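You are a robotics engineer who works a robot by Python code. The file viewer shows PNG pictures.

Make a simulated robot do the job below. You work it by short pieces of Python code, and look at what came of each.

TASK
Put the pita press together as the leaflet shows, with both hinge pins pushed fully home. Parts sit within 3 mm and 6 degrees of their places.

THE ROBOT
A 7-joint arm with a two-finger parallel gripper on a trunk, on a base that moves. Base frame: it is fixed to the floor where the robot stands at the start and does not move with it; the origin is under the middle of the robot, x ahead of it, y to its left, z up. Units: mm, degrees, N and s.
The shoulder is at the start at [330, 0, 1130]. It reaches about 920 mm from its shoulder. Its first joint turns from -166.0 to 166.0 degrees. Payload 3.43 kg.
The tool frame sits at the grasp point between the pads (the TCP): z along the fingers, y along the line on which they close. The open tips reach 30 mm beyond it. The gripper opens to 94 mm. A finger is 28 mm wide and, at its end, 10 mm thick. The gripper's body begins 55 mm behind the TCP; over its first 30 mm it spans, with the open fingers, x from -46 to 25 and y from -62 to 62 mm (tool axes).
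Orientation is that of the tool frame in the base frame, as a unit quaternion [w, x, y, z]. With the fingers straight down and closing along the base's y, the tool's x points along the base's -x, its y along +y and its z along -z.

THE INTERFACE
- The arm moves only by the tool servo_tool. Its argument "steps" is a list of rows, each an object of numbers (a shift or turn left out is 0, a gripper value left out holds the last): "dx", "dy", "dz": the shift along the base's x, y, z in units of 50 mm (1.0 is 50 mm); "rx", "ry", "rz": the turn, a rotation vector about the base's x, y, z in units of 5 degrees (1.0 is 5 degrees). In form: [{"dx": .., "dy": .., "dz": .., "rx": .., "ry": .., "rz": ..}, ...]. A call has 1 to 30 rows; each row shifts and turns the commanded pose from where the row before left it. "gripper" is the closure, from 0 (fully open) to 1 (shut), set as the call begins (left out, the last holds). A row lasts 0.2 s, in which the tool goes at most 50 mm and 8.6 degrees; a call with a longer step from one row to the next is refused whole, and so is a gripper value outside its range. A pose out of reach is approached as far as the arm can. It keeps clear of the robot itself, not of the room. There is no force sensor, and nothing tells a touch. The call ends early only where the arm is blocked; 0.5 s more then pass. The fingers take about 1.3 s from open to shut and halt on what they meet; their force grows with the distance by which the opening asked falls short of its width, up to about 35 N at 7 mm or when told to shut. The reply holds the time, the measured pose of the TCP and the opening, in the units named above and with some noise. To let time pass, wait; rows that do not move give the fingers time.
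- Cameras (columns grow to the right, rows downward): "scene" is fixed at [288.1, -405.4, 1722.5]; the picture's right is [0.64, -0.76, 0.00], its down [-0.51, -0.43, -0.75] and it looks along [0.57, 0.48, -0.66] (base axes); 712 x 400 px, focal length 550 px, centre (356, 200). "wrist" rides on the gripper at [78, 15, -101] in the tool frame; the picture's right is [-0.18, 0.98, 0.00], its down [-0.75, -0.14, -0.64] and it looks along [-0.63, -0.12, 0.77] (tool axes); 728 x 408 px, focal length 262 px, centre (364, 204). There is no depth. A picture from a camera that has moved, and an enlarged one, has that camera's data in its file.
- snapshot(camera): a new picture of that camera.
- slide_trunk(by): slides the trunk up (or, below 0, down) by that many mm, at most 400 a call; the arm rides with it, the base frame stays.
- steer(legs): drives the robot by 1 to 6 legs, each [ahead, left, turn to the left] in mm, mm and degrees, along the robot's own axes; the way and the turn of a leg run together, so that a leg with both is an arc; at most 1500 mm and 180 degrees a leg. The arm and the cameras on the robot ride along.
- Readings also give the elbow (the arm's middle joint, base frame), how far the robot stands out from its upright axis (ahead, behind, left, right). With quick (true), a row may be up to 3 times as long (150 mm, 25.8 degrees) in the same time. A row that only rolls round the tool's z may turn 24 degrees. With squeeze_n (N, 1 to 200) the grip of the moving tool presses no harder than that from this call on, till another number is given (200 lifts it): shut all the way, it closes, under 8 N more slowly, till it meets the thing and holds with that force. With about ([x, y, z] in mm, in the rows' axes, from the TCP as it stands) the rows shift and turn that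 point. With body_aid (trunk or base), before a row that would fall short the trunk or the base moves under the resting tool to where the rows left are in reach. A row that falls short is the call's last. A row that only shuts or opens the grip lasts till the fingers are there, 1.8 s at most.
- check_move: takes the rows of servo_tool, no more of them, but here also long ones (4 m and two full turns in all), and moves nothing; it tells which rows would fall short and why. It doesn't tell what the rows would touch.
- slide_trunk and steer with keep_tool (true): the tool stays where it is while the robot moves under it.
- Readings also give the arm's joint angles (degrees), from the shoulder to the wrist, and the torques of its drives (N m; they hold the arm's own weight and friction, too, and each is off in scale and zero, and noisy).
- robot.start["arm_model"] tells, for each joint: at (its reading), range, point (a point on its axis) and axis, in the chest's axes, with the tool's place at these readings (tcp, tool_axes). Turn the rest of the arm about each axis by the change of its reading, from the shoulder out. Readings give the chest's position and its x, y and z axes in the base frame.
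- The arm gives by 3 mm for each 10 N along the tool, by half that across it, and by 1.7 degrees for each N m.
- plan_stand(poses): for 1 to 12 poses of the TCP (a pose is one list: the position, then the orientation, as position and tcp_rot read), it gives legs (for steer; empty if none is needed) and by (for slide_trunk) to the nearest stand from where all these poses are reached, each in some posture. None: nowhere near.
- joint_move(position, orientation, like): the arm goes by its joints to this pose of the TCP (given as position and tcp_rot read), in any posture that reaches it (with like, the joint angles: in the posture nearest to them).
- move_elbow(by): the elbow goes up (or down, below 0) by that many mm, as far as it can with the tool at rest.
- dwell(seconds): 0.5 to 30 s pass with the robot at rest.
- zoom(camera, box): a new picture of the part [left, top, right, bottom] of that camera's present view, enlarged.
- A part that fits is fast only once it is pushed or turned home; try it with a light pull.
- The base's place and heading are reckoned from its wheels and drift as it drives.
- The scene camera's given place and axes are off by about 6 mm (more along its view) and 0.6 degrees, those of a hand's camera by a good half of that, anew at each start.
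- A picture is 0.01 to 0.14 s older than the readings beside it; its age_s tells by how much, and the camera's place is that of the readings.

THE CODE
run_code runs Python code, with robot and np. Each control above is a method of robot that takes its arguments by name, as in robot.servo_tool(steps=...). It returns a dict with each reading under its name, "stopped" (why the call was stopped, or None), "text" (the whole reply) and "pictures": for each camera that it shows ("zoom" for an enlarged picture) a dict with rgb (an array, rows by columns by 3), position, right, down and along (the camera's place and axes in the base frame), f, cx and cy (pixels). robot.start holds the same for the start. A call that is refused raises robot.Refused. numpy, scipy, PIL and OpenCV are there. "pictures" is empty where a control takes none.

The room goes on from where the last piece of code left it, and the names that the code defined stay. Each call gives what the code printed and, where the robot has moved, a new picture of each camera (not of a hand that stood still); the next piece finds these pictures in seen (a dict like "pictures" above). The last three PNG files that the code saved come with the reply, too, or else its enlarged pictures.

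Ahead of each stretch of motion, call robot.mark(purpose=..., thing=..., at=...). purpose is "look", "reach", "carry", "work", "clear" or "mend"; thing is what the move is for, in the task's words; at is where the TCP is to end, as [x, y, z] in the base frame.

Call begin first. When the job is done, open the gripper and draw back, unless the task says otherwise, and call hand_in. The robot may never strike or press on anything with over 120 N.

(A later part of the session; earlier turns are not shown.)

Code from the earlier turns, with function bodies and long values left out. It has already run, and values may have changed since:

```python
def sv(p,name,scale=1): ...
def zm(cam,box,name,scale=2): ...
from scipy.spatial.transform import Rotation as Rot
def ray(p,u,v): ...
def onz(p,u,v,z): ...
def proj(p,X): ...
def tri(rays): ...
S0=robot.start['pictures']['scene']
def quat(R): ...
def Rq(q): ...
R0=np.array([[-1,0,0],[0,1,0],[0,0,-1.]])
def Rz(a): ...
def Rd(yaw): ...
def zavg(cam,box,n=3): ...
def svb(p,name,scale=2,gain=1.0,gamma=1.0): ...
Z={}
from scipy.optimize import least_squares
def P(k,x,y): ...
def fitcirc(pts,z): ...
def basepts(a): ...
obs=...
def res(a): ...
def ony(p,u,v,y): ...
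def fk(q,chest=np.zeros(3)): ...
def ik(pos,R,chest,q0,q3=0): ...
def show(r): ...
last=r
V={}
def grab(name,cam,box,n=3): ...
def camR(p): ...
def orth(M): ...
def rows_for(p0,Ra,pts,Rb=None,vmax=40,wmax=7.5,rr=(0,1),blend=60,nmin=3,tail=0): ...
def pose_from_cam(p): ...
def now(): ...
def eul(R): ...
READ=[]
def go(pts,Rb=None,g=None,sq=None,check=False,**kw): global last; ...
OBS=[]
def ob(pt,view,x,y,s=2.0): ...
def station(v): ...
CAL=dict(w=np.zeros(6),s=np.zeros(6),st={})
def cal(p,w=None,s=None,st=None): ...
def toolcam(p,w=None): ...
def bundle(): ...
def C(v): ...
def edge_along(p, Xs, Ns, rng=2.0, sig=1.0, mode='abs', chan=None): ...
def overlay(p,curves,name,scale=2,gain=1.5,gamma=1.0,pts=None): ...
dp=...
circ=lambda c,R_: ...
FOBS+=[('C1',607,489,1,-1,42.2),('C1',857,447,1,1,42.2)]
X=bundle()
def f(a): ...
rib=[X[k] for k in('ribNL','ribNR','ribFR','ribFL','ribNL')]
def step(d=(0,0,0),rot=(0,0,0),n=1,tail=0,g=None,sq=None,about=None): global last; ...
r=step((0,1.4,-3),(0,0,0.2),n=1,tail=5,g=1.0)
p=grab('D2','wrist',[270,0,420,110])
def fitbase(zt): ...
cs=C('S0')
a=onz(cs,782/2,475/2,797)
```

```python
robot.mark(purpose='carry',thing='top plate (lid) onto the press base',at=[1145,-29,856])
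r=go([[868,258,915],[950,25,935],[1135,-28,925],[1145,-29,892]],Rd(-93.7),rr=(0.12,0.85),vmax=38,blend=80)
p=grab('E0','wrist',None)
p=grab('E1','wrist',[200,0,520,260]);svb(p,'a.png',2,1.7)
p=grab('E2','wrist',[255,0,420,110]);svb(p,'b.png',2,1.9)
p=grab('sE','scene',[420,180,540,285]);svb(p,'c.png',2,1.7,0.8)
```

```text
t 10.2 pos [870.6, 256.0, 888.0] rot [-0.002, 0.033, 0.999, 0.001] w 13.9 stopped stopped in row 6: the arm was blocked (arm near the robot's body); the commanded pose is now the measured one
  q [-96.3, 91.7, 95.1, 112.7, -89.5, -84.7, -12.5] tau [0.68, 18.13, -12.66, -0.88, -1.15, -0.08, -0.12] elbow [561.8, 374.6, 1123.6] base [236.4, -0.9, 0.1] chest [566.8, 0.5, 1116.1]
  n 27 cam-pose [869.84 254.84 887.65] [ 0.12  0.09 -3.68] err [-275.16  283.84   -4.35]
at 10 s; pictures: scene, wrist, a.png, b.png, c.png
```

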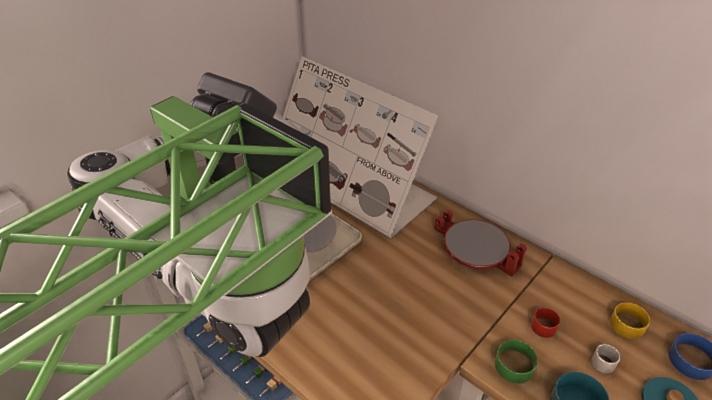

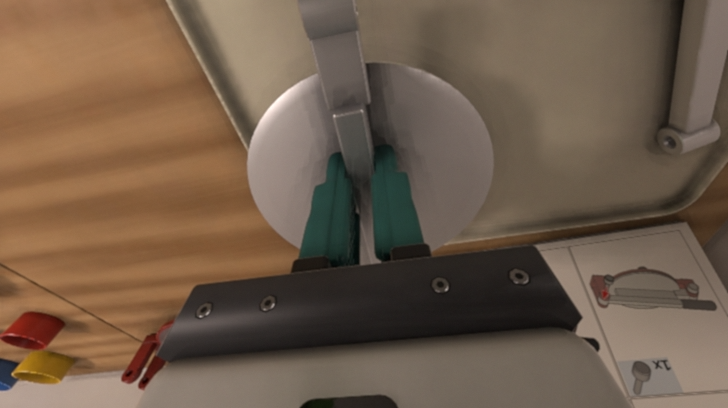

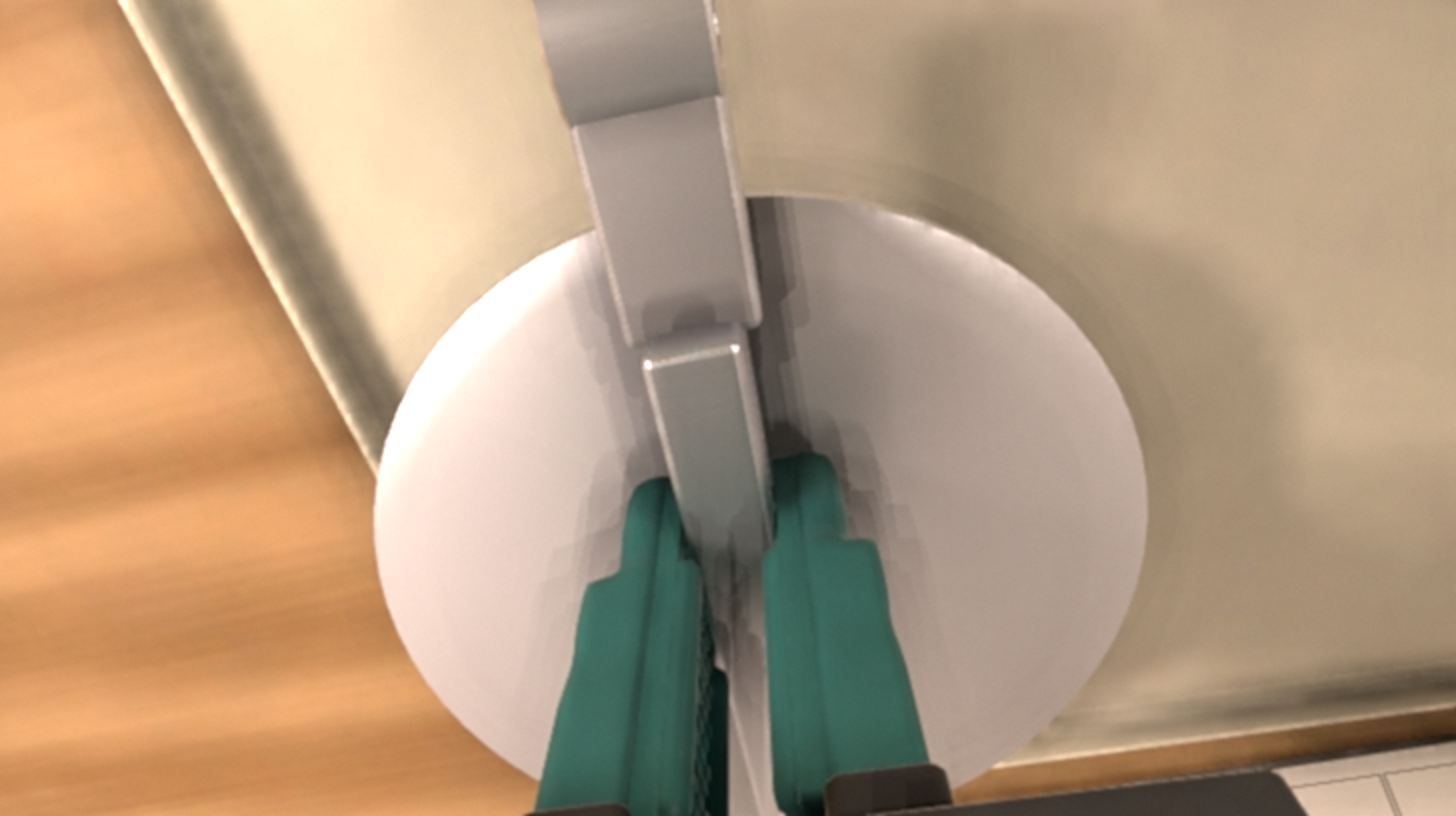

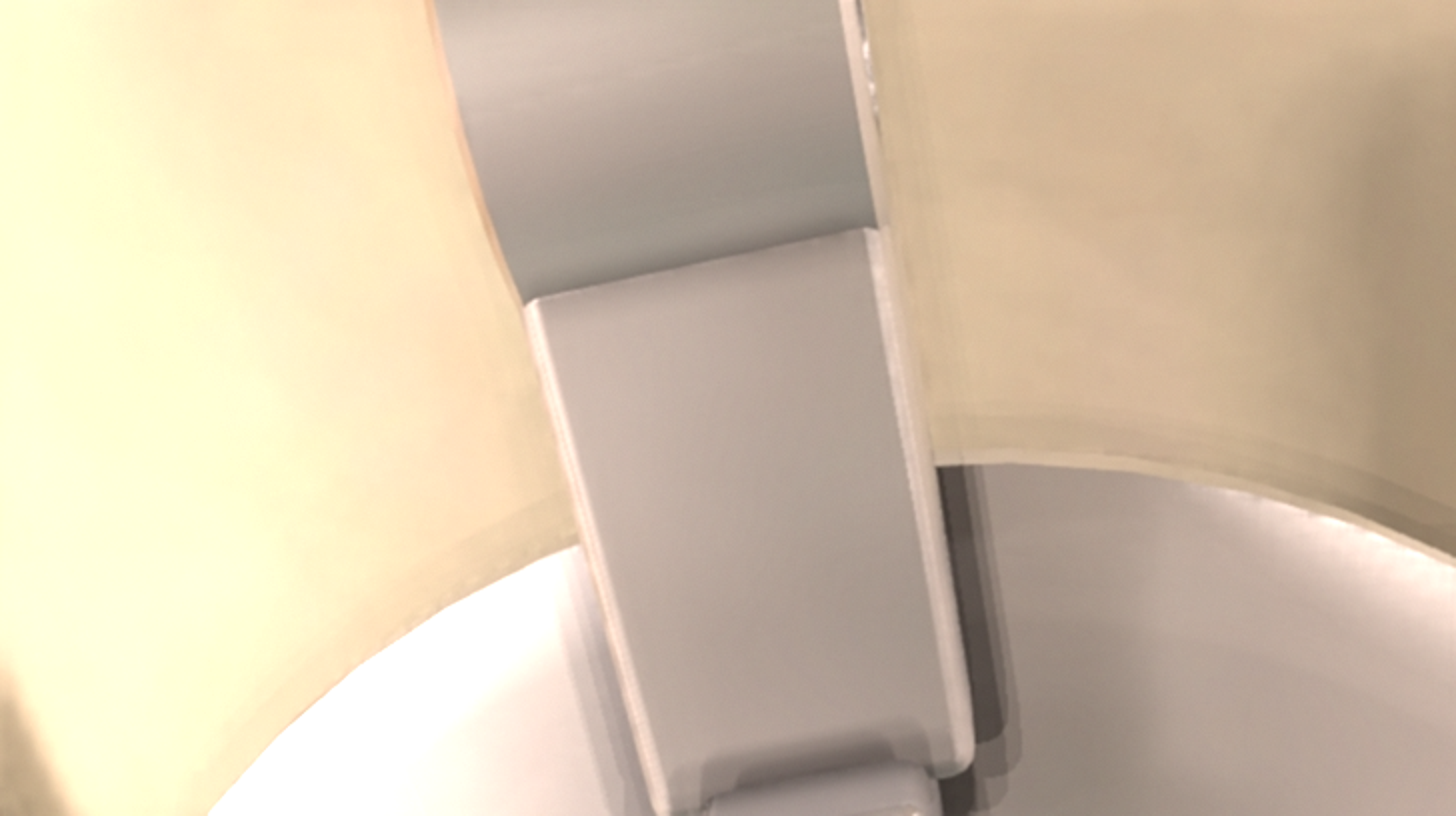

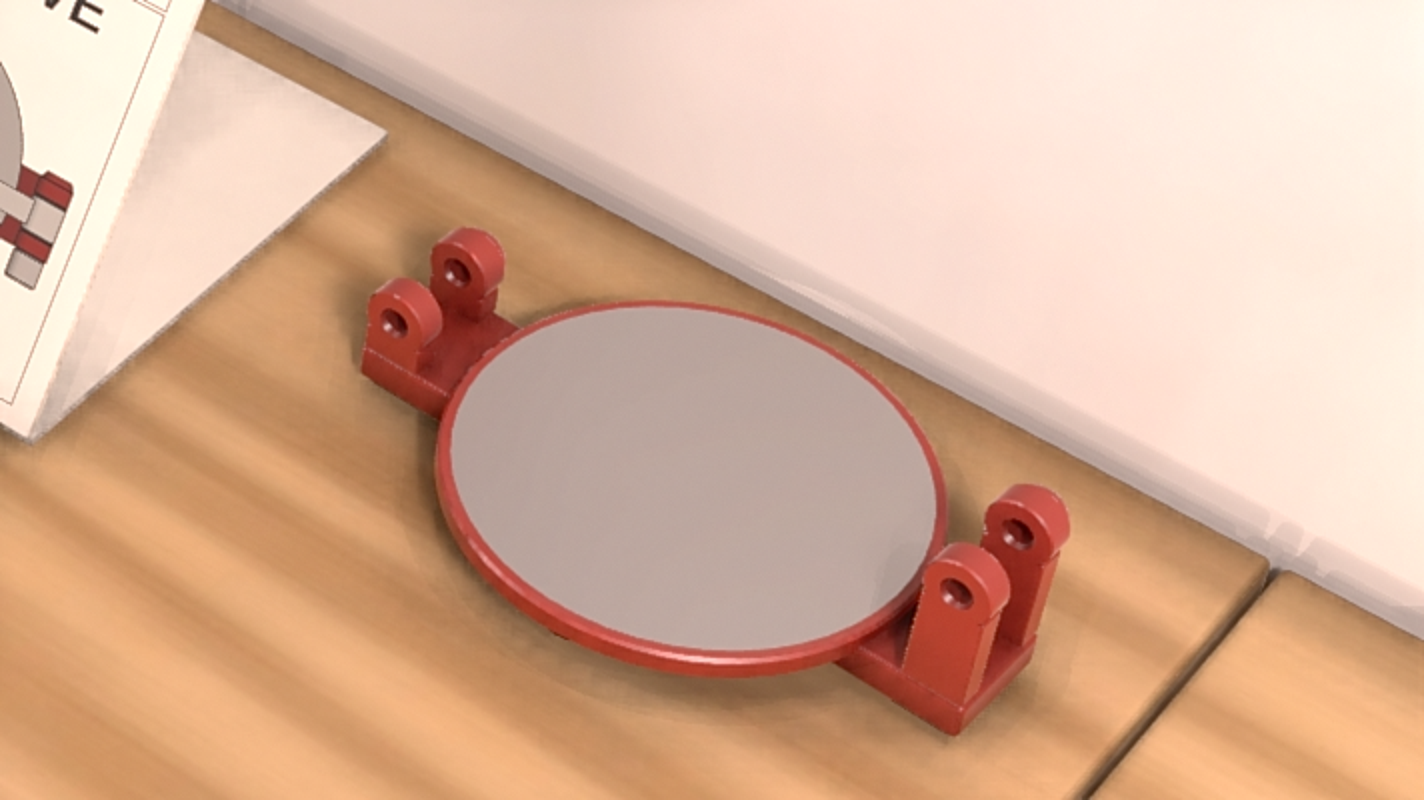

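```python
print(last['text'])
def tri2(a,b):
    o1,d1=ray(C('S0'),a[0]/2,a[1]/2);o2,d2=ray(C('g'),b[0]/2,b[1]/2)
    return tri([(o1+[238,0,0],d1),(o2,d2)])
for a,b in [((105,267),(826,57)),((286,343),(1105,192)),((86,393),(957,185)),((322,663),(1326,617)),((258,520),(1311,345))]:
    print(tri2(a,b))
p=grab('g2','scene',[50,50,350,370],1);svb(p,'a.png',2,1.3)
q=np.array(last['joint angles']);print(fk(q,np.array(last['chest position']))[2].round(0))
```

```text
t: 10.2
position: [870.6, 256.0, 888.0]
tcp_rot: [-0.002, 0.033, 0.999, 0.001]
width: 13.9
joint angles: [-96.3, 91.7, 95.1, 112.7, -89.5, -84.7, -12.5]
joint torques: [0.68, 18.13, -12.66, -0.88, -1.15, -0.08, -0.12]
elbow: [561.8, 374.6, 1123.6]
joints allow a turn about the tool's z of: [10.0, -160.0]
trunk travel left (down, up): [-316.0, 294.0]
robot x, y, heading: [236.4, -0.9, 0.1]
stands out: [692.0, 450.0, 436.0, 290.0]
chest position: [566.8, 0.5, 1116.1]
chest axes: [[1.0, 0.0017, -0.0003], [-0.0017, 1.0, -0.0002], [0.0003, 0.0002, 1.0]]
stopped in row 6: the arm was blocked (arm near the robot's body); the commanded pose is now the measured one
(array([ 725.55814015,  251.11399248, 1322.73502318]), [np.float64(0.42705842871279653), np.float64(0.427058428713051)])
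(array([ 785.33836547,  171.1299647 , 1268.24762919]), [np.float64(0.21913206062282636), np.float64(0.2191320606229689)])
(array([ 643.16688152,   71.19914413, 1375.77172348]), [np.float64(0.6136435077381516), np.float64(0.6136435077380633)])
(array([ 651.63817178,  -64.01737173, 1277.40064025]), [np.float64(0.9376921671046801), np.float64(0.9376921671047486)])
(array([ 649.05129012,  -63.90163401, 1377.99265682]), [np.float64(1.9474711278230838), np.float64(1.9474711278232617)])
[[ 567.    0. 1216.]
 [ 567.    0. 1116.]
 [ 555.  111. 1120.]
 [ 563.  373. 1124.]
 [ 674.  380. 1114.]
 [ 870.  255. 1093.]
 [ 870.  255. 1023.]]
at 10 s; pictures: a.png
```

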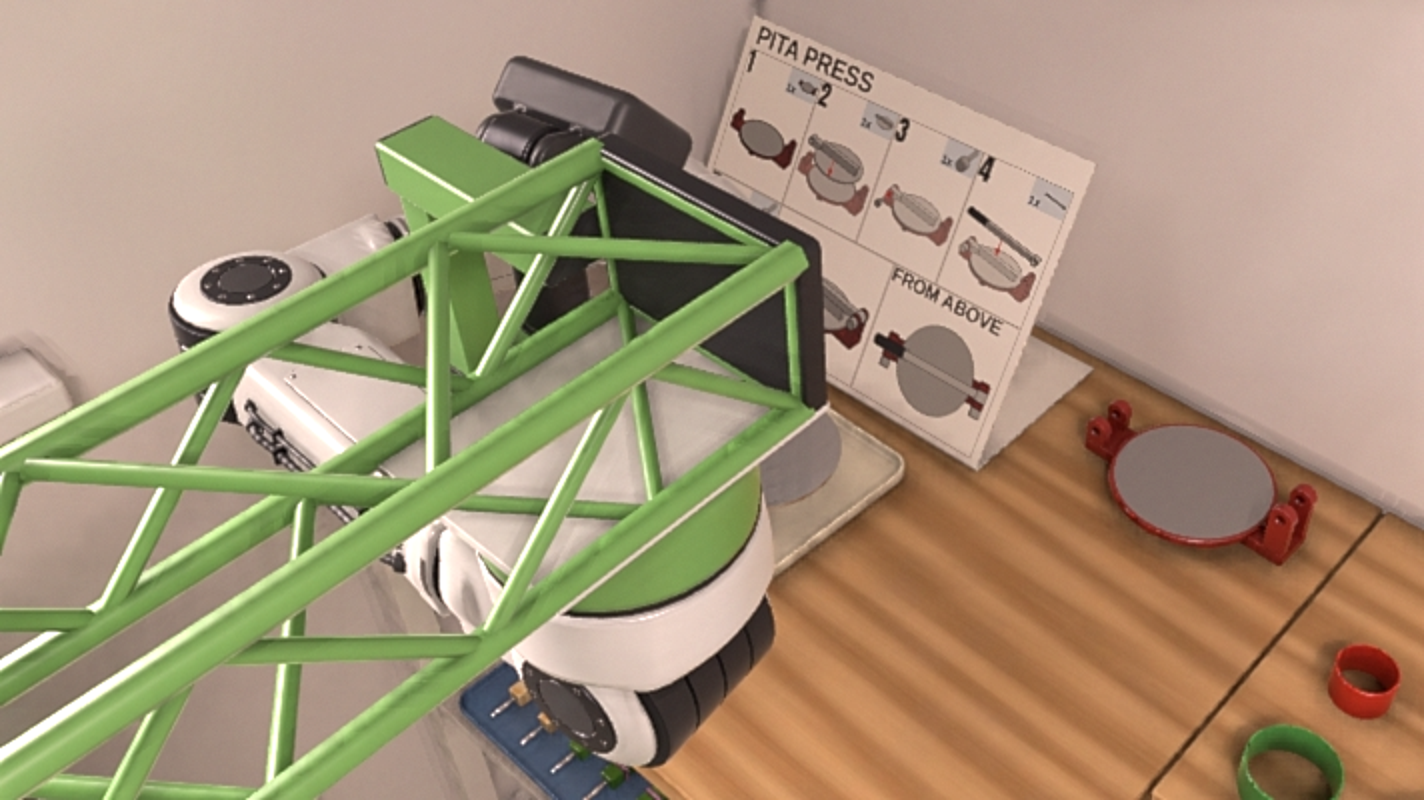

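```python
robot.mark(purpose='mend',thing='raise the trunk so the arm with the lid clears the robot head',at=[870,255,888])
r=robot.slide_trunk(by=110,keep_tool=True);print(r['text']);last=r
print(now()[0],eul(now()[1]))
go([[950,25,925],[1135,-28,920],[1145,-29,892]],Rd(-93.7),rr=(0.0,0.85),vmax=38,blend=80,check=True)
```

```text
t: 12.5
position: [869.1, 256.4, 887.5]
tcp_rot: [-0.002, 0.033, 0.999, 0.001]
width: 13.9
joint angles: [-95.2, 82.7, 105.4, 108.7, -77.8, -78.0, -12.0]
joint torques: [0.38, 17.57, -11.86, 1.52, -1.21, -0.16, -0.09]
elbow: [568.5, 369.3, 1170.5]
trunk travel left (down, up): [-422.0, 188.0]
robot x, y, heading: [236.4, -0.9, 0.1]
stands out: [695.0, 450.0, 437.0, 290.0]
chest position: [567.7, 0.5, 1226.0]
chest axes: [[1.0, 0.0018, -0.0003], [-0.0018, 1.0, -0.0002], [0.0003, 0.0002, 1.0]]
[869.62139552 255.0784052  887.65662764] [ 0.1   0.16 -3.64]
23 every row is in reach
at 12 s; pictures: scene, wrist
```

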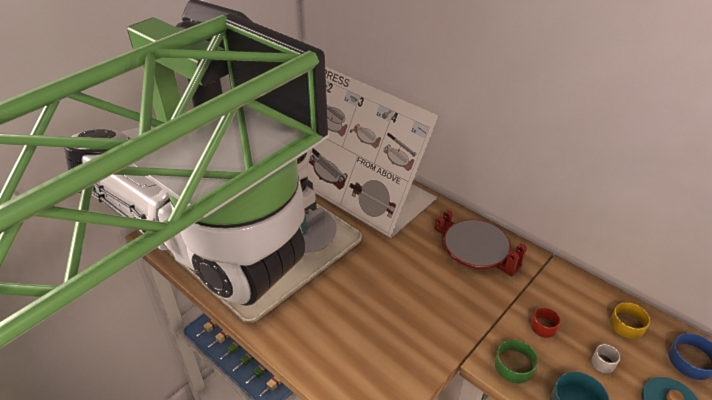

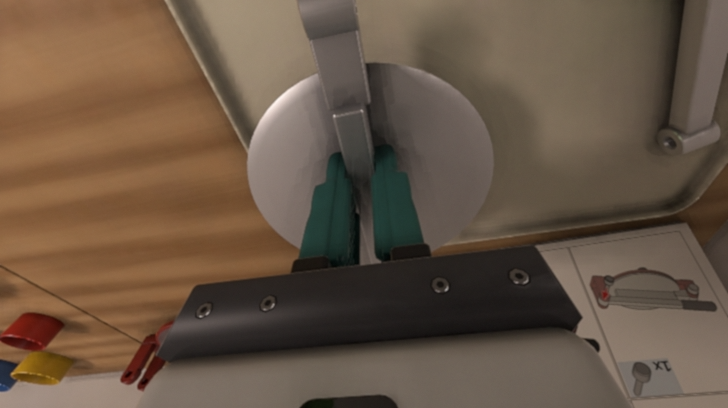

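```python
p=grab('g3','scene',[60,0,360,250],1);svb(p,'a.png',2,1.8,0.8)
svb(V['S0'],'b.png',2,1.8,0.8)
```

```text
at 12 s; pictures: a.png, b.png
```

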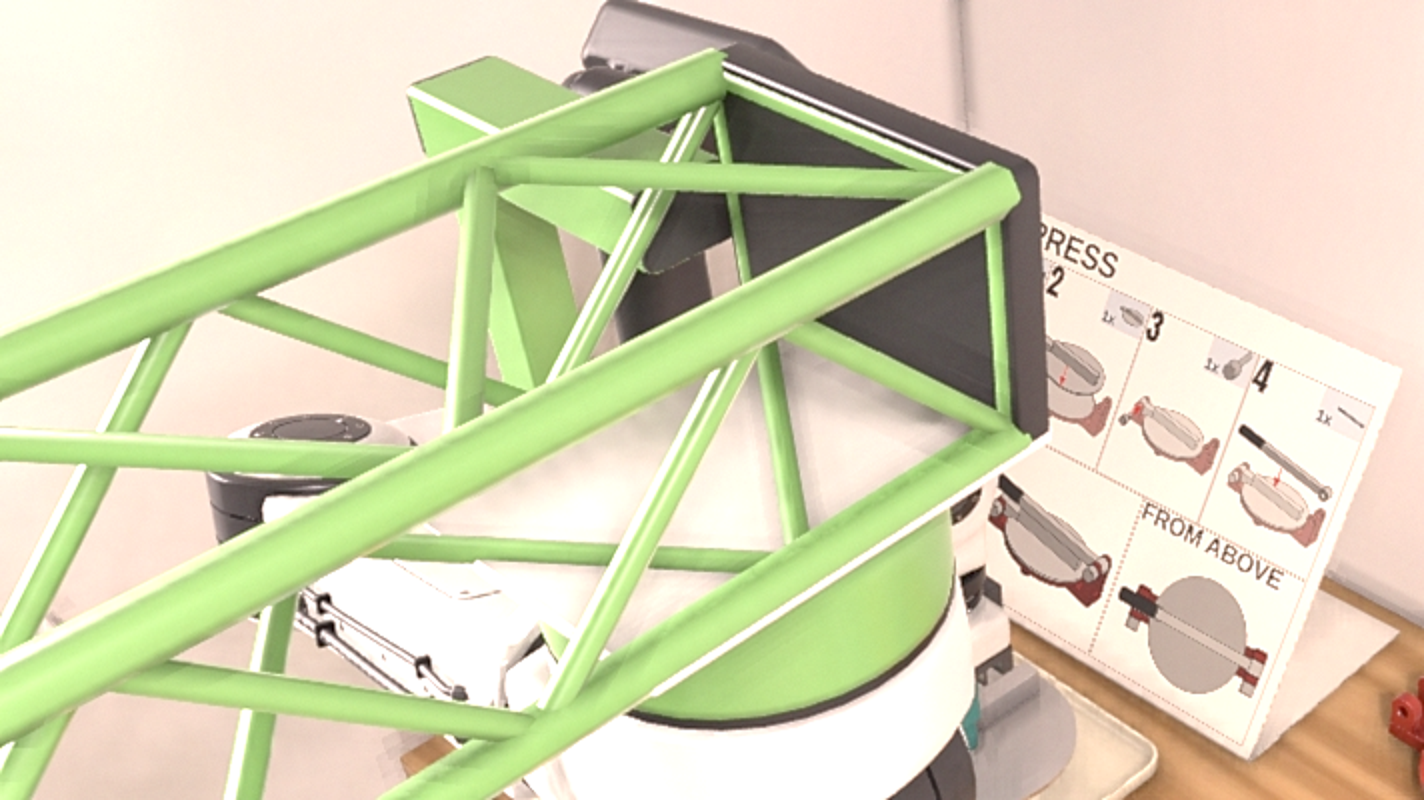

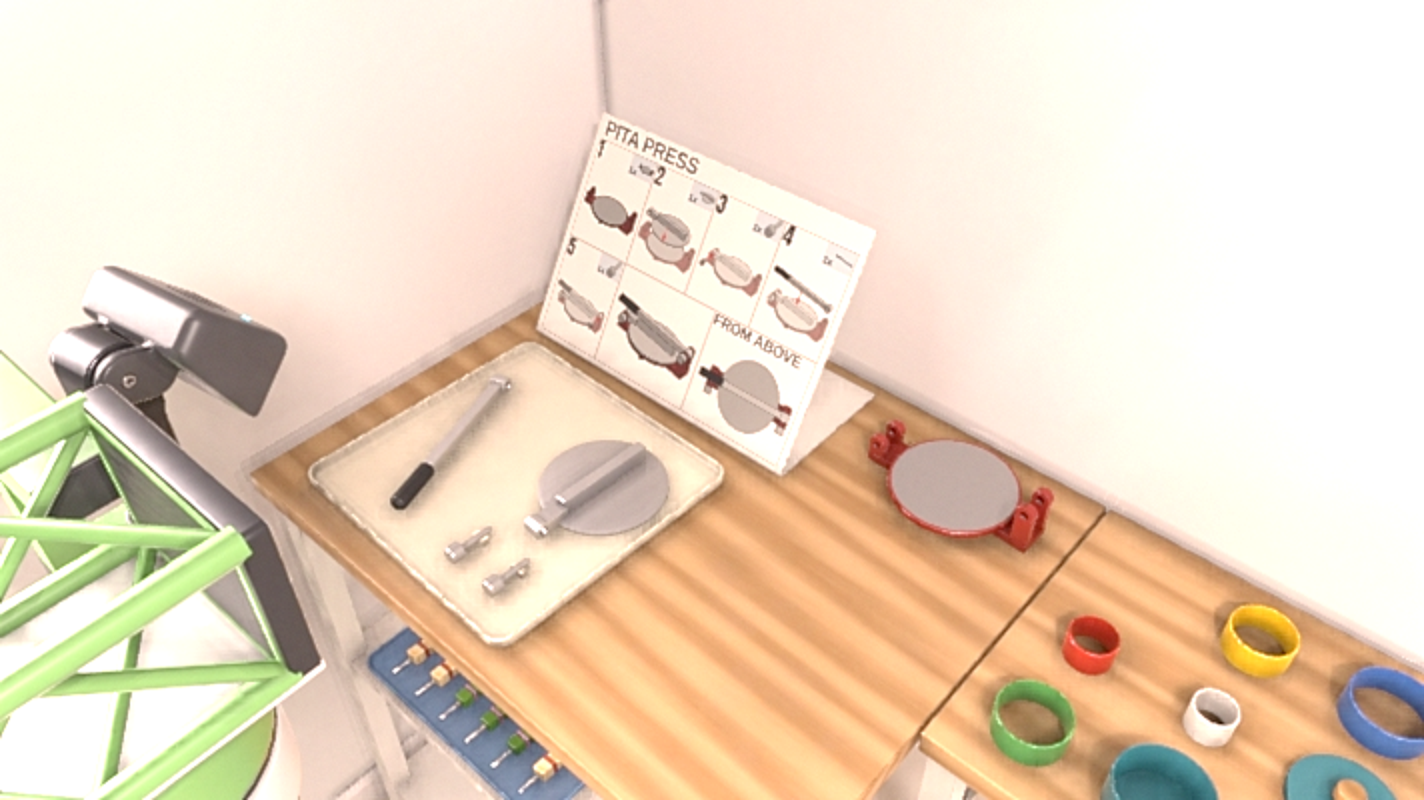

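```python
robot.mark(purpose='carry',thing='top plate (lid) onto the press base',at=[1145,-29,856])
r=go([[950,25,905],[1130,-28,915],[1145,-29,892]],Rd(-93.7),rr=(0.0,0.85),vmax=36,blend=80)
print(r['text'])
p=grab('F0','wrist',None)
p=grab('F1','wrist',[200,0,520,260]);svb(p,'a.png',2,1.7)
p=grab('F2','wrist',[255,0,420,110]);svb(p,'b.png',2,1.9)
p=grab('sF','scene',[420,180,540,285]);svb(p,'c.png',2,1.7,0.8)
```

```text
t 18.0 pos [1146.1, -26.9, 896.2] rot [0.001, 0.731, 0.683, -0.001] w 13.9 stopped None
  q [-33.9, 80.3, 96.9, 66.3, -83.9, -79.7, 60.4] tau [0.81, 23.9, -11.5, -0.03, -1.25, -0.22, 0.0] elbow [889.8, 174.1, 1163.3] base [236.4, -0.9, 0.1] chest [567.4, 0.8, 1230.0]
  n 23 cam-pose [1144.21  -28.23  894.49] [ 6.000e-02 -2.300e-01 -9.383e+01] err [-0.79  0.77  2.49]
t: 18.0
position: [1146.1, -26.9, 896.2]
tcp_rot: [0.001, 0.731, 0.683, -0.001]
width: 13.9
joint angles: [-33.9, 80.3, 96.9, 66.3, -83.9, -79.7, 60.4]
joint torques: [0.81, 23.9, -11.5, -0.03, -1.25, -0.22, 0.0]
elbow: [889.8, 174.1, 1163.3]
joints allow a turn about the tool's z of: [110.0, -230.0]
trunk travel left (down, up): [-422.0, 188.0]
robot x, y, heading: [236.4, -0.9, 0.1]
stands out: [993.0, 450.0, 290.0, 290.0]
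chest position: [567.4, 0.8, 1230.0]
chest axes: [[1.0, 0.0018, -0.0004], [-0.0018, 1.0, -0.0001], [0.0004, 0.0001, 1.0]]
at 18 s; pictures: scene, wrist, a.png, b.png, c.png
```

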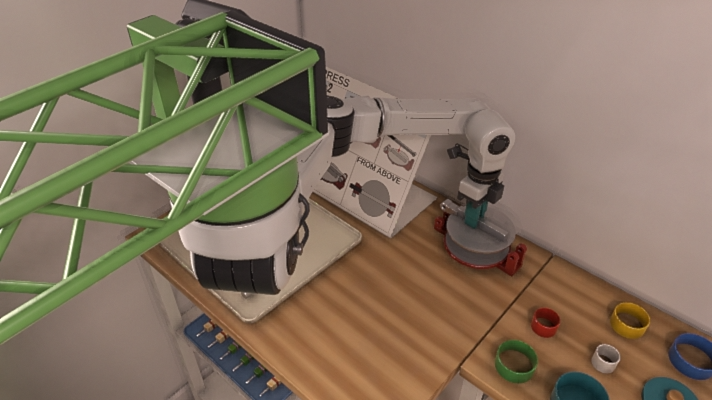

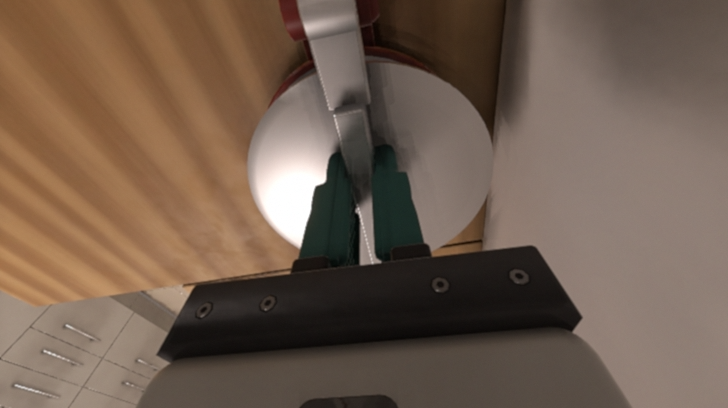

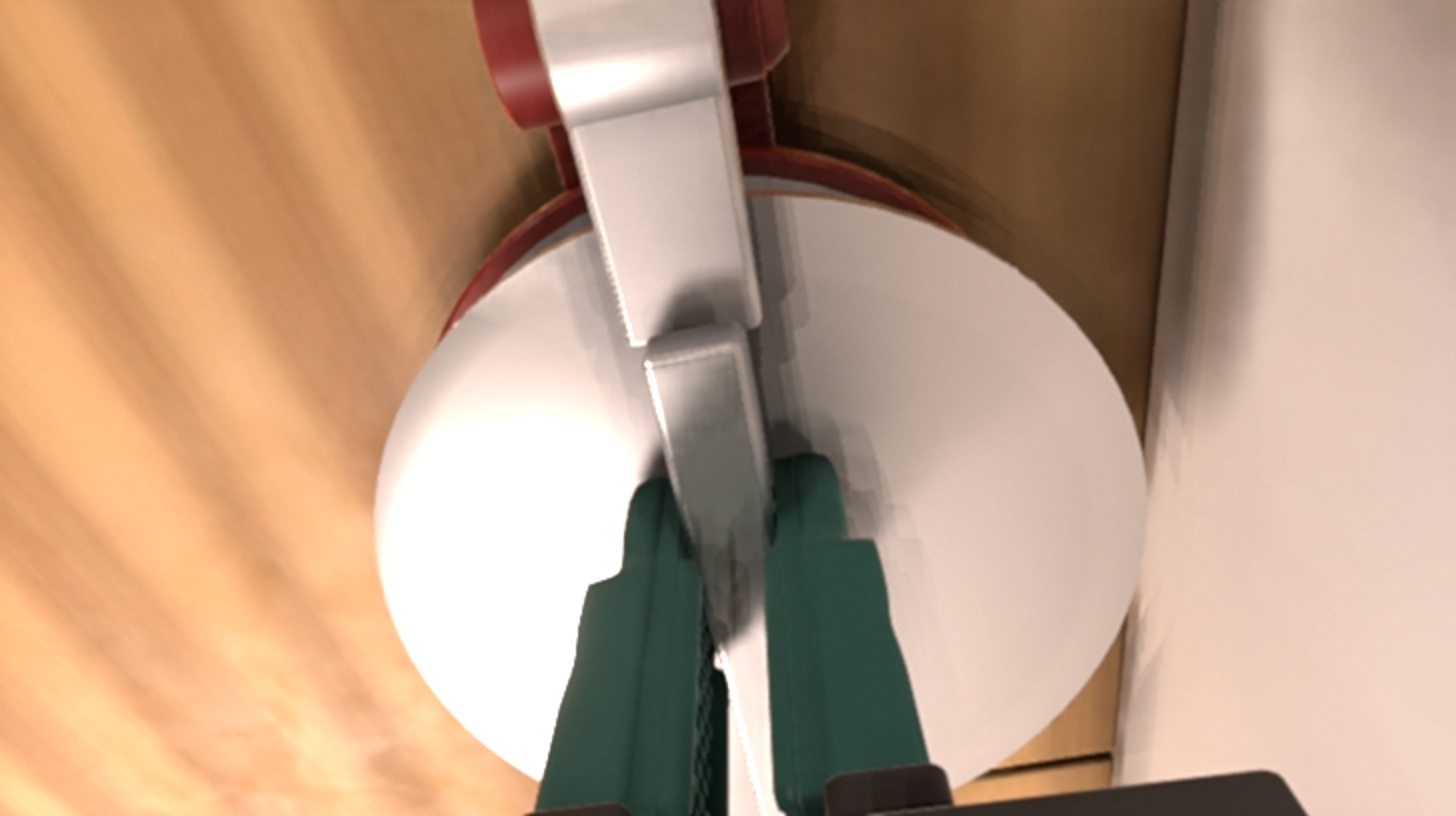

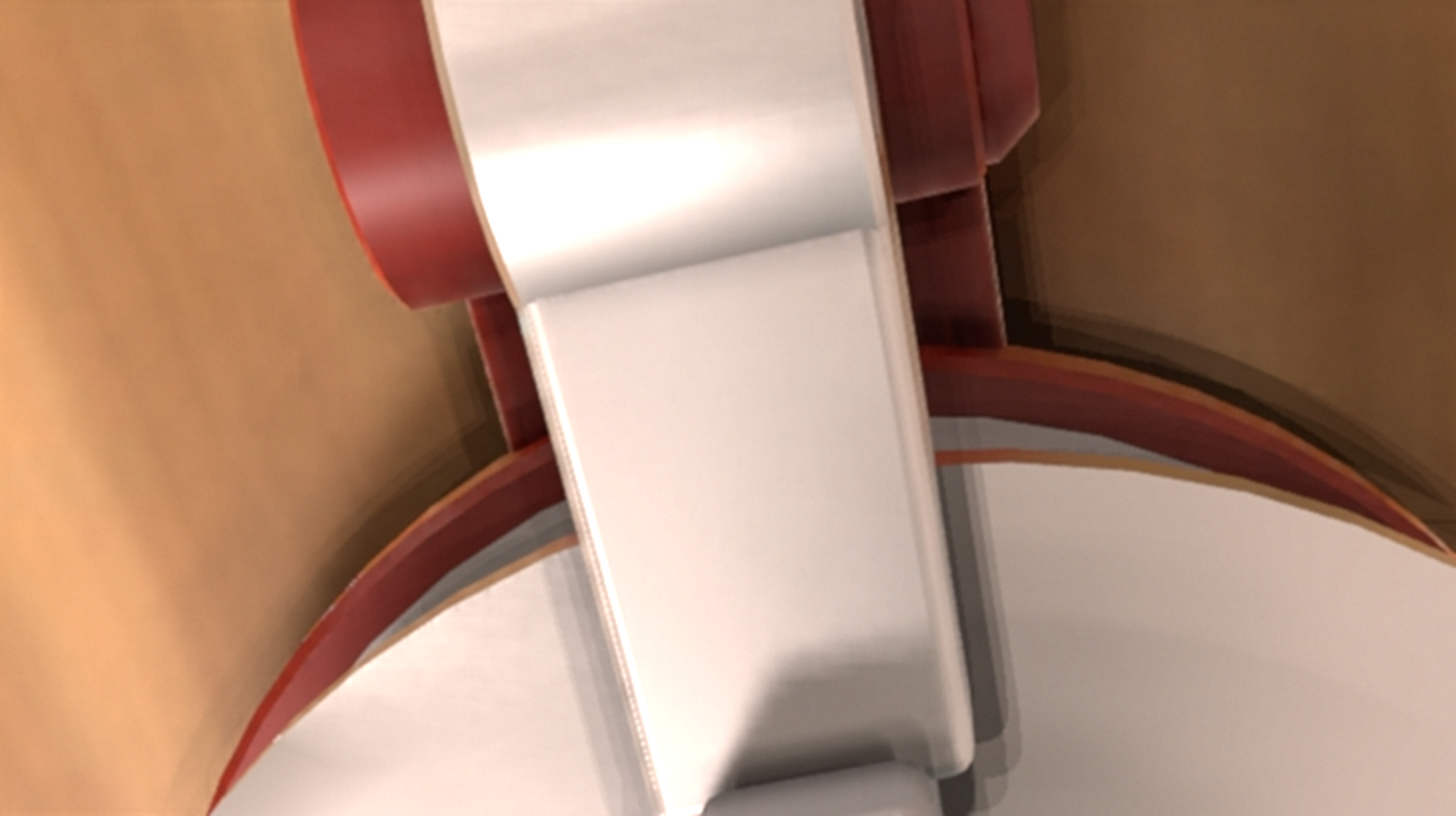

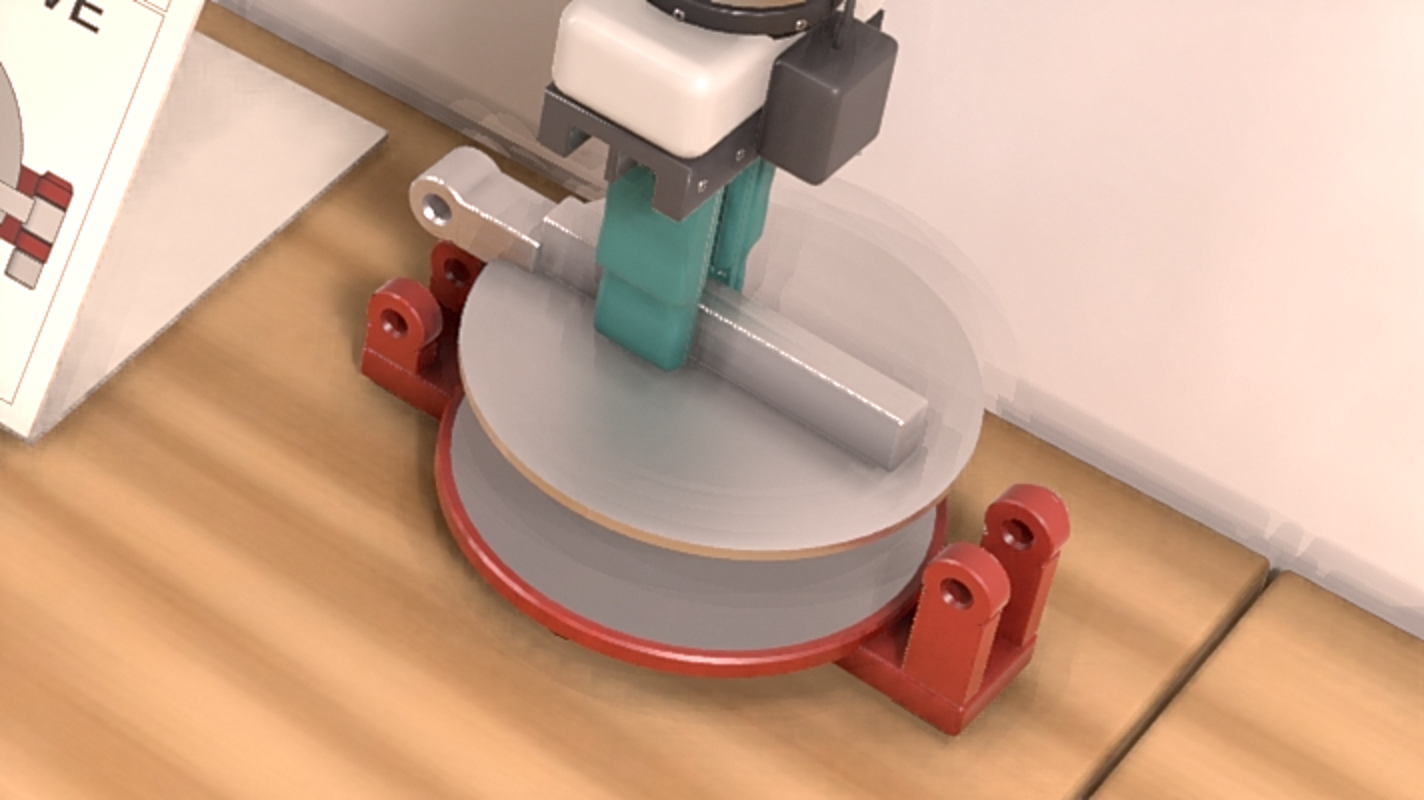

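```python
p=grab('sF2','scene',[428,194,478,239]);svb(p,'a.png',2,1.5,0.8)
p=grab('F3','wrist',[270,0,391,68]);svb(p,'b.png',2,2.0,0.8)
BP=fitbase(797);print(BP.round(2))
```

```text
[1144.4   -50.49   -3.55   96.2   826.14  850.18   20.39   10.78  106.53
  808.76   71.54  815.33]
at 18 s; pictures: a.png, b.png
```

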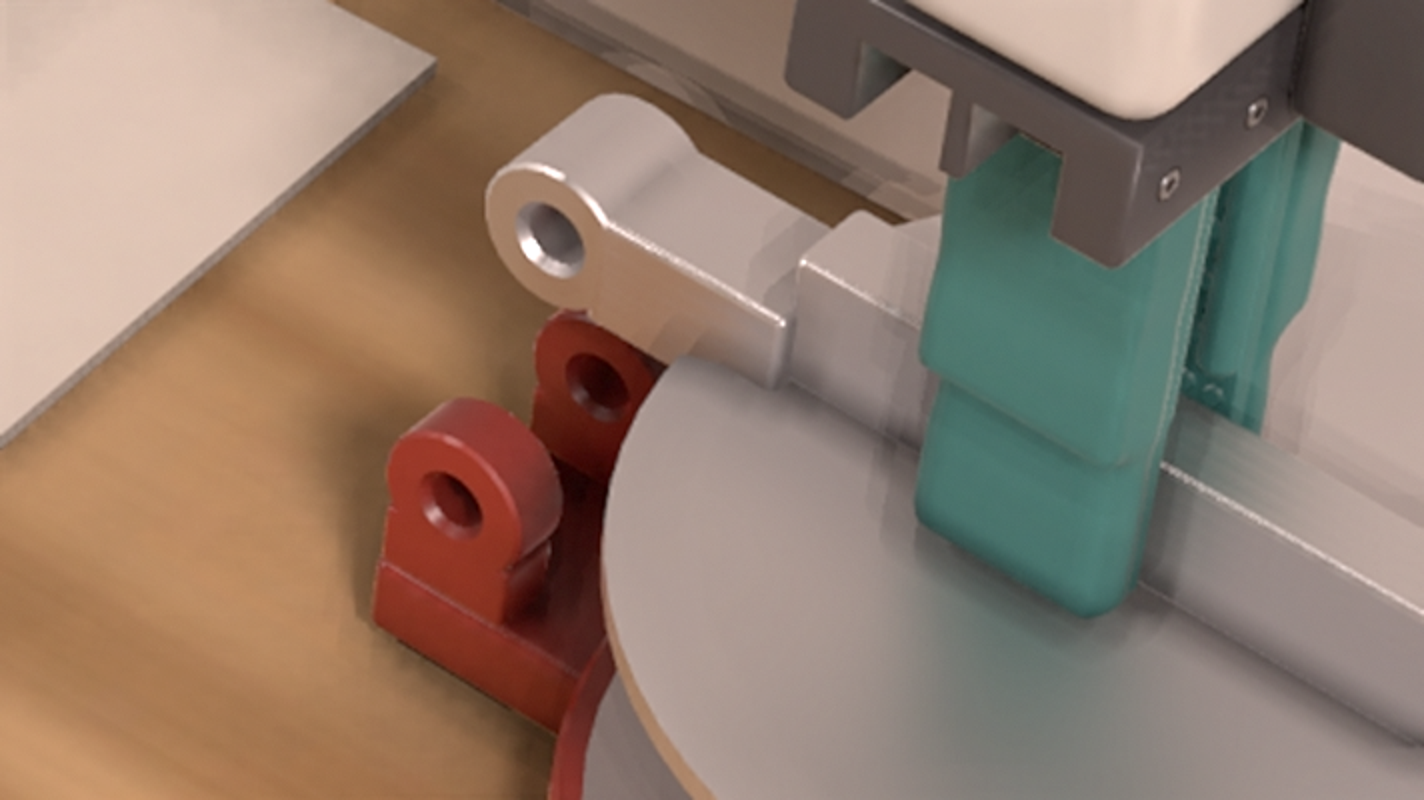

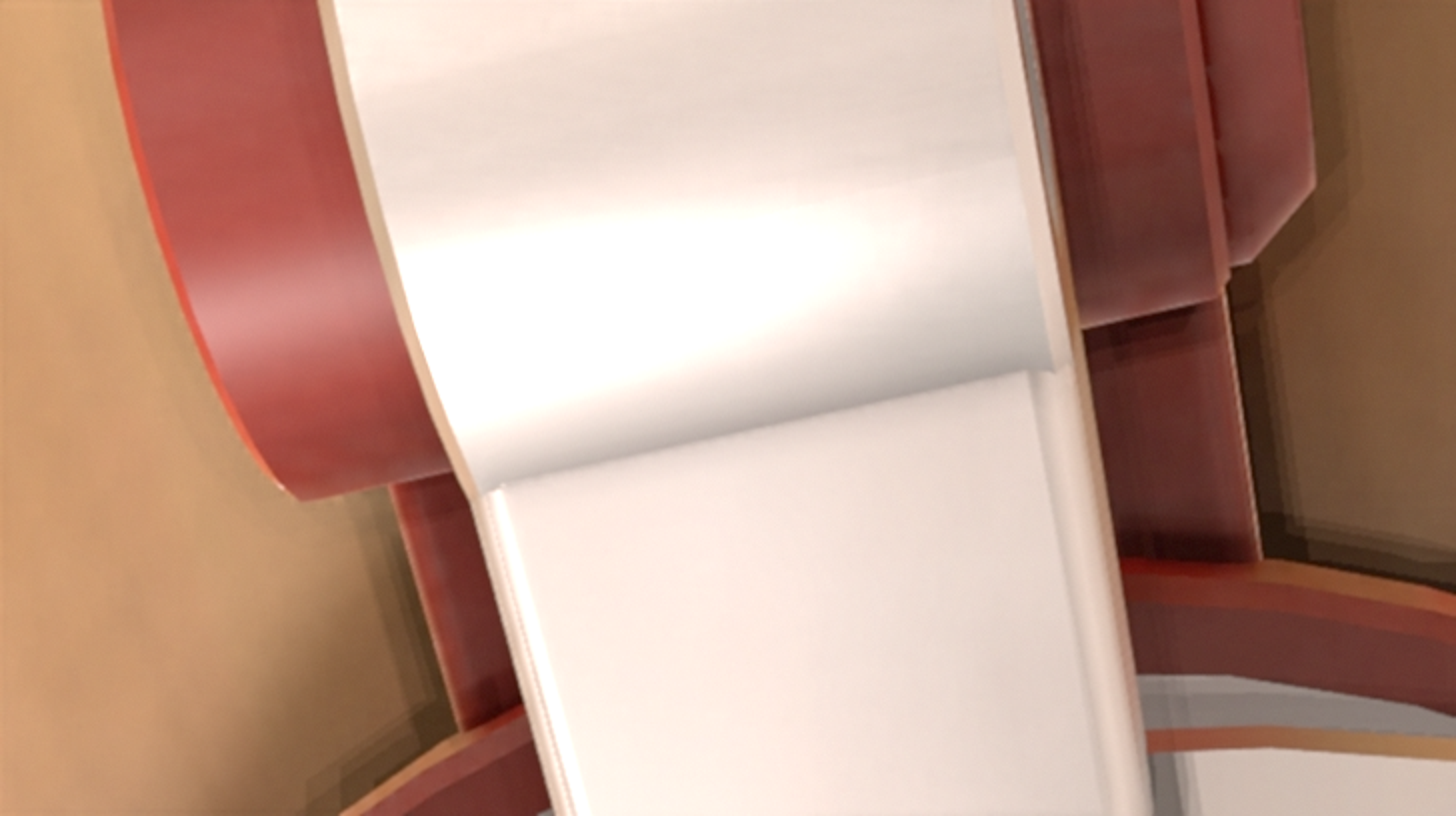

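```python
class Fit:
    def __init__(s): s.par={};s.obs=[];s.extra=[]
    def p(s,name,val,sd=None):
        val=np.atleast_1d(np.array(val,float)); sd=np.full(val.shape,1e3) if sd is None else np.broadcast_to(np.array(sd,float),val.shape).copy()
        s.par[name]=dict(v=val.copy(),mu=val.copy(),sd=sd)
    def vals(s): return {k:(d['v'] if len(d['v'])>1 else d['v'][0]) for k,d in s.par.items()}
    def add(s,view,kind,frame,fn,pts,sg=2.5):
        pts=np.array(pts,float).reshape(-1,2)/2; s.obs.append((view,kind,frame,fn,pts,sg/2))
    def cam(s,view,q):
        st=station(view)
        return cal(V[view],q['w'],q['s'],q.get('st'+st) if st else None)
    def resid(s,q,detail=False):
        cams={};r=[];fr={}
        for view,kind,frame,fn,pts,sg in s.obs:
            if frame=='tool':
                cam=toolcam(V[view],q['w']);t,R=np.zeros(3),np.eye(3)
            else:
                if view not in cams: cams[view]=s.cam(view,q)
                cam=cams[view]
                if frame not in fr: fr[frame]=FR[frame](q)
                t,R=fr[frame]
            G=fn(q)
            if kind=='pt':
                e=(proj(cam,t+R@np.array(G,float))-pts[0])
            elif kind=='cyl':   # silhouette of cylinder (A,B,radius)
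                A=t+R@np.array(G[0],float);D=R@(np.array(G[1],float)-np.array(G[0],float));D/=np.linalg.norm(D);e=[]
                for u,v in pts:
                    o,d=ray(cam,u,v);n=np.cross(d,D);n/=np.linalg.norm(n)
                    e.append((abs((A-o)@n)-G[2])*cam['f']/((A-o)@cam['along']))
                e=np.array(e)
            else:
                W=t+np.array(G,float)@R.T;uv=proj(cam,W);a=uv[:-1];d=uv[1:]-a;L2=(d*d).sum(1)
                rel=pts[:,None]-a[None];tt=(rel*d).sum(2)/L2
                ttc=np.clip(tt,0,1);dist=np.linalg.norm(rel-ttc[...,None]*d,axis=2);i=dist.argmin(1);k=np.arange(len(pts))
                e=(rel[k,i,0]*d[i,1]-rel[k,i,1]*d[i,0])/np.sqrt(L2[i])
            if detail and np.abs(e).max()/sg>detail: print('   ',view,kind,frame,(pts[0]*2).round(),(e*2).round(1))
            r.append(e/sg)
        for f in s.extra: r.append(np.atleast_1d(f(q)))
        return np.concatenate(r)
    def solve(s,free=None,detail=2.0):
        keys=[k for k in s.par if free is None or k in free];sl={};i=0
        for k in keys: n=len(s.par[k]['v']);sl[k]=slice(i,i+n);i+=n
        x0=np.concatenate([s.par[k]['v'] for k in keys]);mu=np.concatenate([s.par[k]['mu'] for k in keys]);sd=np.concatenate([s.par[k]['sd'] for k in keys])
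        q0=s.vals()
        def un(x):
            q=dict(q0)
            for k in keys: v=x[sl[k]];q[k]=v if len(v)>1 else v[0]
            return q
        f=lambda x: np.r_[s.resid(un(x)),(x-mu)/sd]
        r=least_squares(f,x0,x_scale='jac',max_nfev=25)
        for k in keys: s.par[k]['v']=r.x[sl[k]].copy()
        s.cov=np.linalg.inv(r.jac.T@r.jac);s.x=r.x;s.un=un;s.sl=sl
        print('rms',np.sqrt(np.mean(r.fun**2)).round(2),'n',len(r.fun));s.resid(s.vals(),detail);return s.vals()
    def err(s,fn):
        y=np.atleast_1d(fn(s.un(s.x)));J=np.array([(np.atleast_1d(fn(s.un(s.x+1e-4*e)))-y)/1e-4 for e in np.eye(len(s.x))]).T
        return y.round(2),np.sqrt(np.diag(J@s.cov@J.T)).round(2)
    def rep(s,*names):
        for k in names: print(k,s.par[k]['v'].round(2),np.sqrt(np.diag(s.cov))[s.sl[k]].round(2) if k in s.sl else '')
RV=lambda v: Rot.from_rotvec(np.radians(v)).as_matrix()
def toolpose(q,st):
    v=[k for k in V if station(k)==st][0];t,R=pose_from_cam(V[v]);d=q['st'+st];return t+d[:3],RV(d[3:])@R
def compose(A,B): return A[0]+A[1]@B[0],A[1]@B[1]
def inv(A): return -A[1].T@A[0],A[1].T
FR={}
FR['world']=lambda q:(np.zeros(3),np.eye(3))
FR['base']=lambda q:(q['bp'][:3],Rz(q['bp'][3]))
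FR['lidT']=lambda q:(q['lp'][:3],Rz(q['lp'][3]))
RLT=R0.T@Rz(90)   # lid axes in tool axes
lidtool=lambda q:(q['lt'][:3],RV(q['lt'][3:])@RLT)
FR['lidF']=lambda q:compose(toolpose(q,'F'),lidtool(q))
tc=np.linspace(0,2*np.pi,181)
cz=lambda R_,z: np.stack([R_*np.cos(tc),R_*np.sin(tc),z+0*tc],1)
cx_=lambda a,b,z,R_,t=tc: np.stack([a+0*t,b+R_*np.cos(t),z+R_*np.sin(t)],1)
up=np.linspace(-0.3,np.pi+0.3,90)
M=Fit()
M.p('w',np.zeros(6),[2.5]*3+[.3]*3);M.p('s',np.zeros(6),[7]*3+[.5]*3);M.par['w']['v']=CAL['w'].copy();M.par['s']['v']=CAL['s'].copy()
def newst(k): M.p('st'+k,np.zeros(6),[.8]*3+[.12]*3)
for k in 'ABCF': newst(k)
M.p('fg',[13.3,30],[2,.7])
for v,u,vv,sx,sy,wd in FOBS: M.add(v,'pt','tool',lambda q,sx=sx,sy=sy,wd=wd:[sx*q['fg'][0],sy*wd/2,q['fg'][1]],[u,vv],4)
for k in X:
    if k[:3] in('rib','nkL','nkR','lev'): continue
    M.p(k,X[k])
    for p_,v,x,y,s_ in OBS:
        if p_==k: M.add(v,'pt','world',lambda q,k=k:q[k],[x*2,y*2],2.5)
# base
M.p('bp',[1144.4,-50.5,815.3,-3.55])
for k,v in dict(L=96.2,hl=10.8,ht=34.9,wb=20.4,gi=10.8,Lb=106.5,zb=-6.5,zt=-18.3,Rg=71.5,Rc=11).items(): M.p(k,v,3)
M.add('low','pt','base',lambda q:[-q['wb'],q['L'],q['hl']],[560,397],2);M.add('low','pt','base',lambda q:[q['gi'],q['L'],q['hl']],[749,246],2)
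M.add('tall','pt','base',lambda q:[-q['wb'],-q['L'],q['ht']],[657,378],2);M.add('tall','pt','base',lambda q:[q['gi'],-q['L'],q['ht']],[809,230],2)
for v,x,y,a,b,zk in [('low',460,555,-1,1,'zt'),('tall',652,738,-1,-1,'zt'),('tall',843,548,1,-1,'zt'),('tall',668,668,-1,-1,'zb'),('tall',858,483,1,-1,'zb'),('low',467,469,-1,1,'zb')]:
    M.add(v,'pt','base',lambda q,a=a,b=b,zk=zk:[a*q['wb'],b*q['Lb'],q[zk]],[x,y],6)
M.add('base','cv','base',lambda q:cz(q['Rg'],0),[(342,345),(640,144),(1040,440),(735,640),(400,491),(900,213)],2)
M.add('F2','cv','base',lambda q:cz(q['Rg'],0),[(945,417),(1100,436),(1200,465),(560,506),(445,575),(365,650)],3)
M.add('F3','cv','base',lambda q:cx_(-q['wb'],q['L'],q['hl'],q['Rc']-.5,up),[(104,0),(135,160),(180,300),(240,437)],4)
M.add('F3','cv','base',lambda q:cx_(q['wb'],q['L'],q['hl'],q['Rc']-.5,up),[(1197,0),(1213,140)],4)
M.add('F3','cv','base',lambda q:[[-q['wb'],70,q['zb']-.5],[-q['wb'],100,q['zb']-.5]],[(388,487),(458,732)],4)
M.add('F3','cv','base',lambda q:[[q['wb'],70,q['zb']-.5],[q['wb'],100,q['zb']-.5]],[(1226,295),(1262,560)],4)
M.add('F3','cyl','base',lambda q:([-20,q['L'],q['hl']],[20,q['L'],q['hl']],q['Rc']),[(310,499),(388,486),(1085,329),(1215,297)],5)
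M.add('low','cyl','base',lambda q:([-20,q['L'],q['hl']],[20,q['L'],q['hl']],q['Rc']),[(520,287),(715,139)],3)
# lid
M.p('lp',[891.3,259.7,800.6,86.4]);M.p('lt',[-22.7,-1,40,0,0,0],[5,3,5,.5,.5,1])
for k,v in dict(rl=62,rw=6.8,hr=26.4,wn=10,Le=96.2,he=10.8,Rd=75.3,td=4.7,bn=89.3,hn=18.6,wj=9.4).items(): M.p(k,v,3)
M.extra.append(lambda q:(q['he']-q['hl'])/0.3)
ribp=dict(ribNL=(1,1),ribNR=(-1,1),ribFL=(1,-1),ribFR=(-1,-1))
def addrib(v,frame,k,xy,sg=2.5): M.add(v,'pt',frame,lambda q,k=k:[ribp[k][0]*q['rw'],ribp[k][1]*q['rl'],q['hr']],xy,sg)
def addnk(v,frame,k,xy,sg=3): M.add(v,'pt',frame,lambda q,k=k:[(1 if k=='nkL' else -1)*q['wj'],q['bn'],q['hn']],xy,sg)
for p_,v,x,y,s_ in OBS:
    if p_ in ribp: addrib(v,'lidT',p_,[x*2,y*2])
    if p_[:2]=='nk': addnk(v,'lidT',p_,[x*2,y*2])
for v in dp: M.add(v,'cv','lidT',lambda q:cz(q['Rd'],q['td']),dp[v],3.5)
M.add('lid','pt','lidT',lambda q:[-q['wn'],q['Le'],q['he']],[321,639],2)
M.add('sF2','pt','lidF',lambda q:[-q['wn'],q['Le'],q['he']],[551,239],2)
addrib('sF2','lidF','ribNR',[802,262],4);addrib('sF2','lidF','ribNL',[862,211],4);addrib('sF','lidF','ribFR',[901,427]);addrib('sF','lidF','ribFL',[930,402])
addrib('F1','lidF','ribNR',[644,365]);addrib('F1','lidF','ribNL',[741,347]);addnk('F2','lidF','nkR',[528,302]);addnk('F2','lidF','nkL',[880,229]);addnk('sF2','lidF','nkR',[610,227],4)
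M.add('sF','cv','lidF',lambda q:cz(q['Rd'],q['td']),[(463,345),(590,509),(750,551),(900,520),(984,410)],3)
M.add('F1','cv','lidF',lambda q:cz(q['Rd'],q['td']),[(375,515),(1148,490),(900,215),(500,287),(1050,293),(450,705),(1075,695)],3.5)
M.p('Re',11,1)
M.add('F3','cv','lidF',lambda q:cx_(-q['wn'],q['Le'],q['he'],q['Re']-.6,up),[(318,0),(365,215),(420,390)],4)
M.add('F3','cv','lidF',lambda q:cx_(q['wn'],q['Le'],q['he'],q['Re']-.6,up),[(1012,0),(1040,180)],4)
M.add('sF2','cyl','lidF',lambda q:([-20,q['Le'],q['he']],[20,q['Le'],q['he']],q['Re']),[(550,131)],3)
import time;t0=time.time()
q=M.solve();print(time.time()-t0)
M.rep('w','s','stF','bp','lp','lt','L','hl','ht','wb','gi','zt','Rg','Rc','Le','he','wn','Re','Rd','hr','rw')
def rel(q,fr='lidF',b=None):
    A=compose(inv(FR['base'](q)),FR[fr](q));e=A[0]+A[1]@[0,q['Le'],q['he']]-[0,q['L'],q['hl']]
    return np.r_[e,A[0],Rot.from_matrix(A[1]).as_rotvec(degrees=True)]
print(*M.err(rel),sep='\n')
```

```text
rms 0.5 n 293
5.852354526519775
w [ 2.08 -1.27  3.65 -0.26 -0.13 -0.17] [0.52 0.41 0.88 0.14 0.14 0.13]
s [ 1.286e+01  2.010e+00 -1.363e+01  1.300e-01 -1.000e-02  1.800e-01] [3.25 3.46 3.13 0.14 0.16 0.15]
stF [ 0.42 -0.09  0.06 -0.02 -0.01 -0.04] [0.76 0.73 0.74 0.11 0.11 0.11]
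bp [1138.71  -49.55  820.01   -3.81] [0.79 0.89 1.29 0.17]
lp [889.76 259.98 803.32  86.32] [0.67 0.58 1.33 0.16]
lt [-21.12   0.13  38.53   0.06   0.18   0.1 ] [0.49 0.32 1.2  0.33 0.26 0.19]
L [95.79] [0.22]
hl [10.67] [0.41]
ht [34.76] [0.53]
wb [20.66] [0.11]
gi [10.56] [0.28]
zt [-18.11] [0.61]
Rg [70.98] [0.21]
Rc [10.84] [0.18]
Le [95.95] [0.32]
he [10.69] [0.49]
wn [9.96] [0.08]
Re [11.12] [0.4]
Rd [75.01] [0.21]
hr [26.17] [0.61]
rw [6.69] [0.12]
[ 4.920e+00  4.600e-01  3.601e+01  4.650e+00  2.900e-01  3.610e+01
 -7.000e-02 -1.000e-02 -1.600e-01]
[0.14 0.26 0.4  0.28 0.25 0.62 0.25 0.34 0.18]
at 18 s; pictures: none, as the robot has not moved
```

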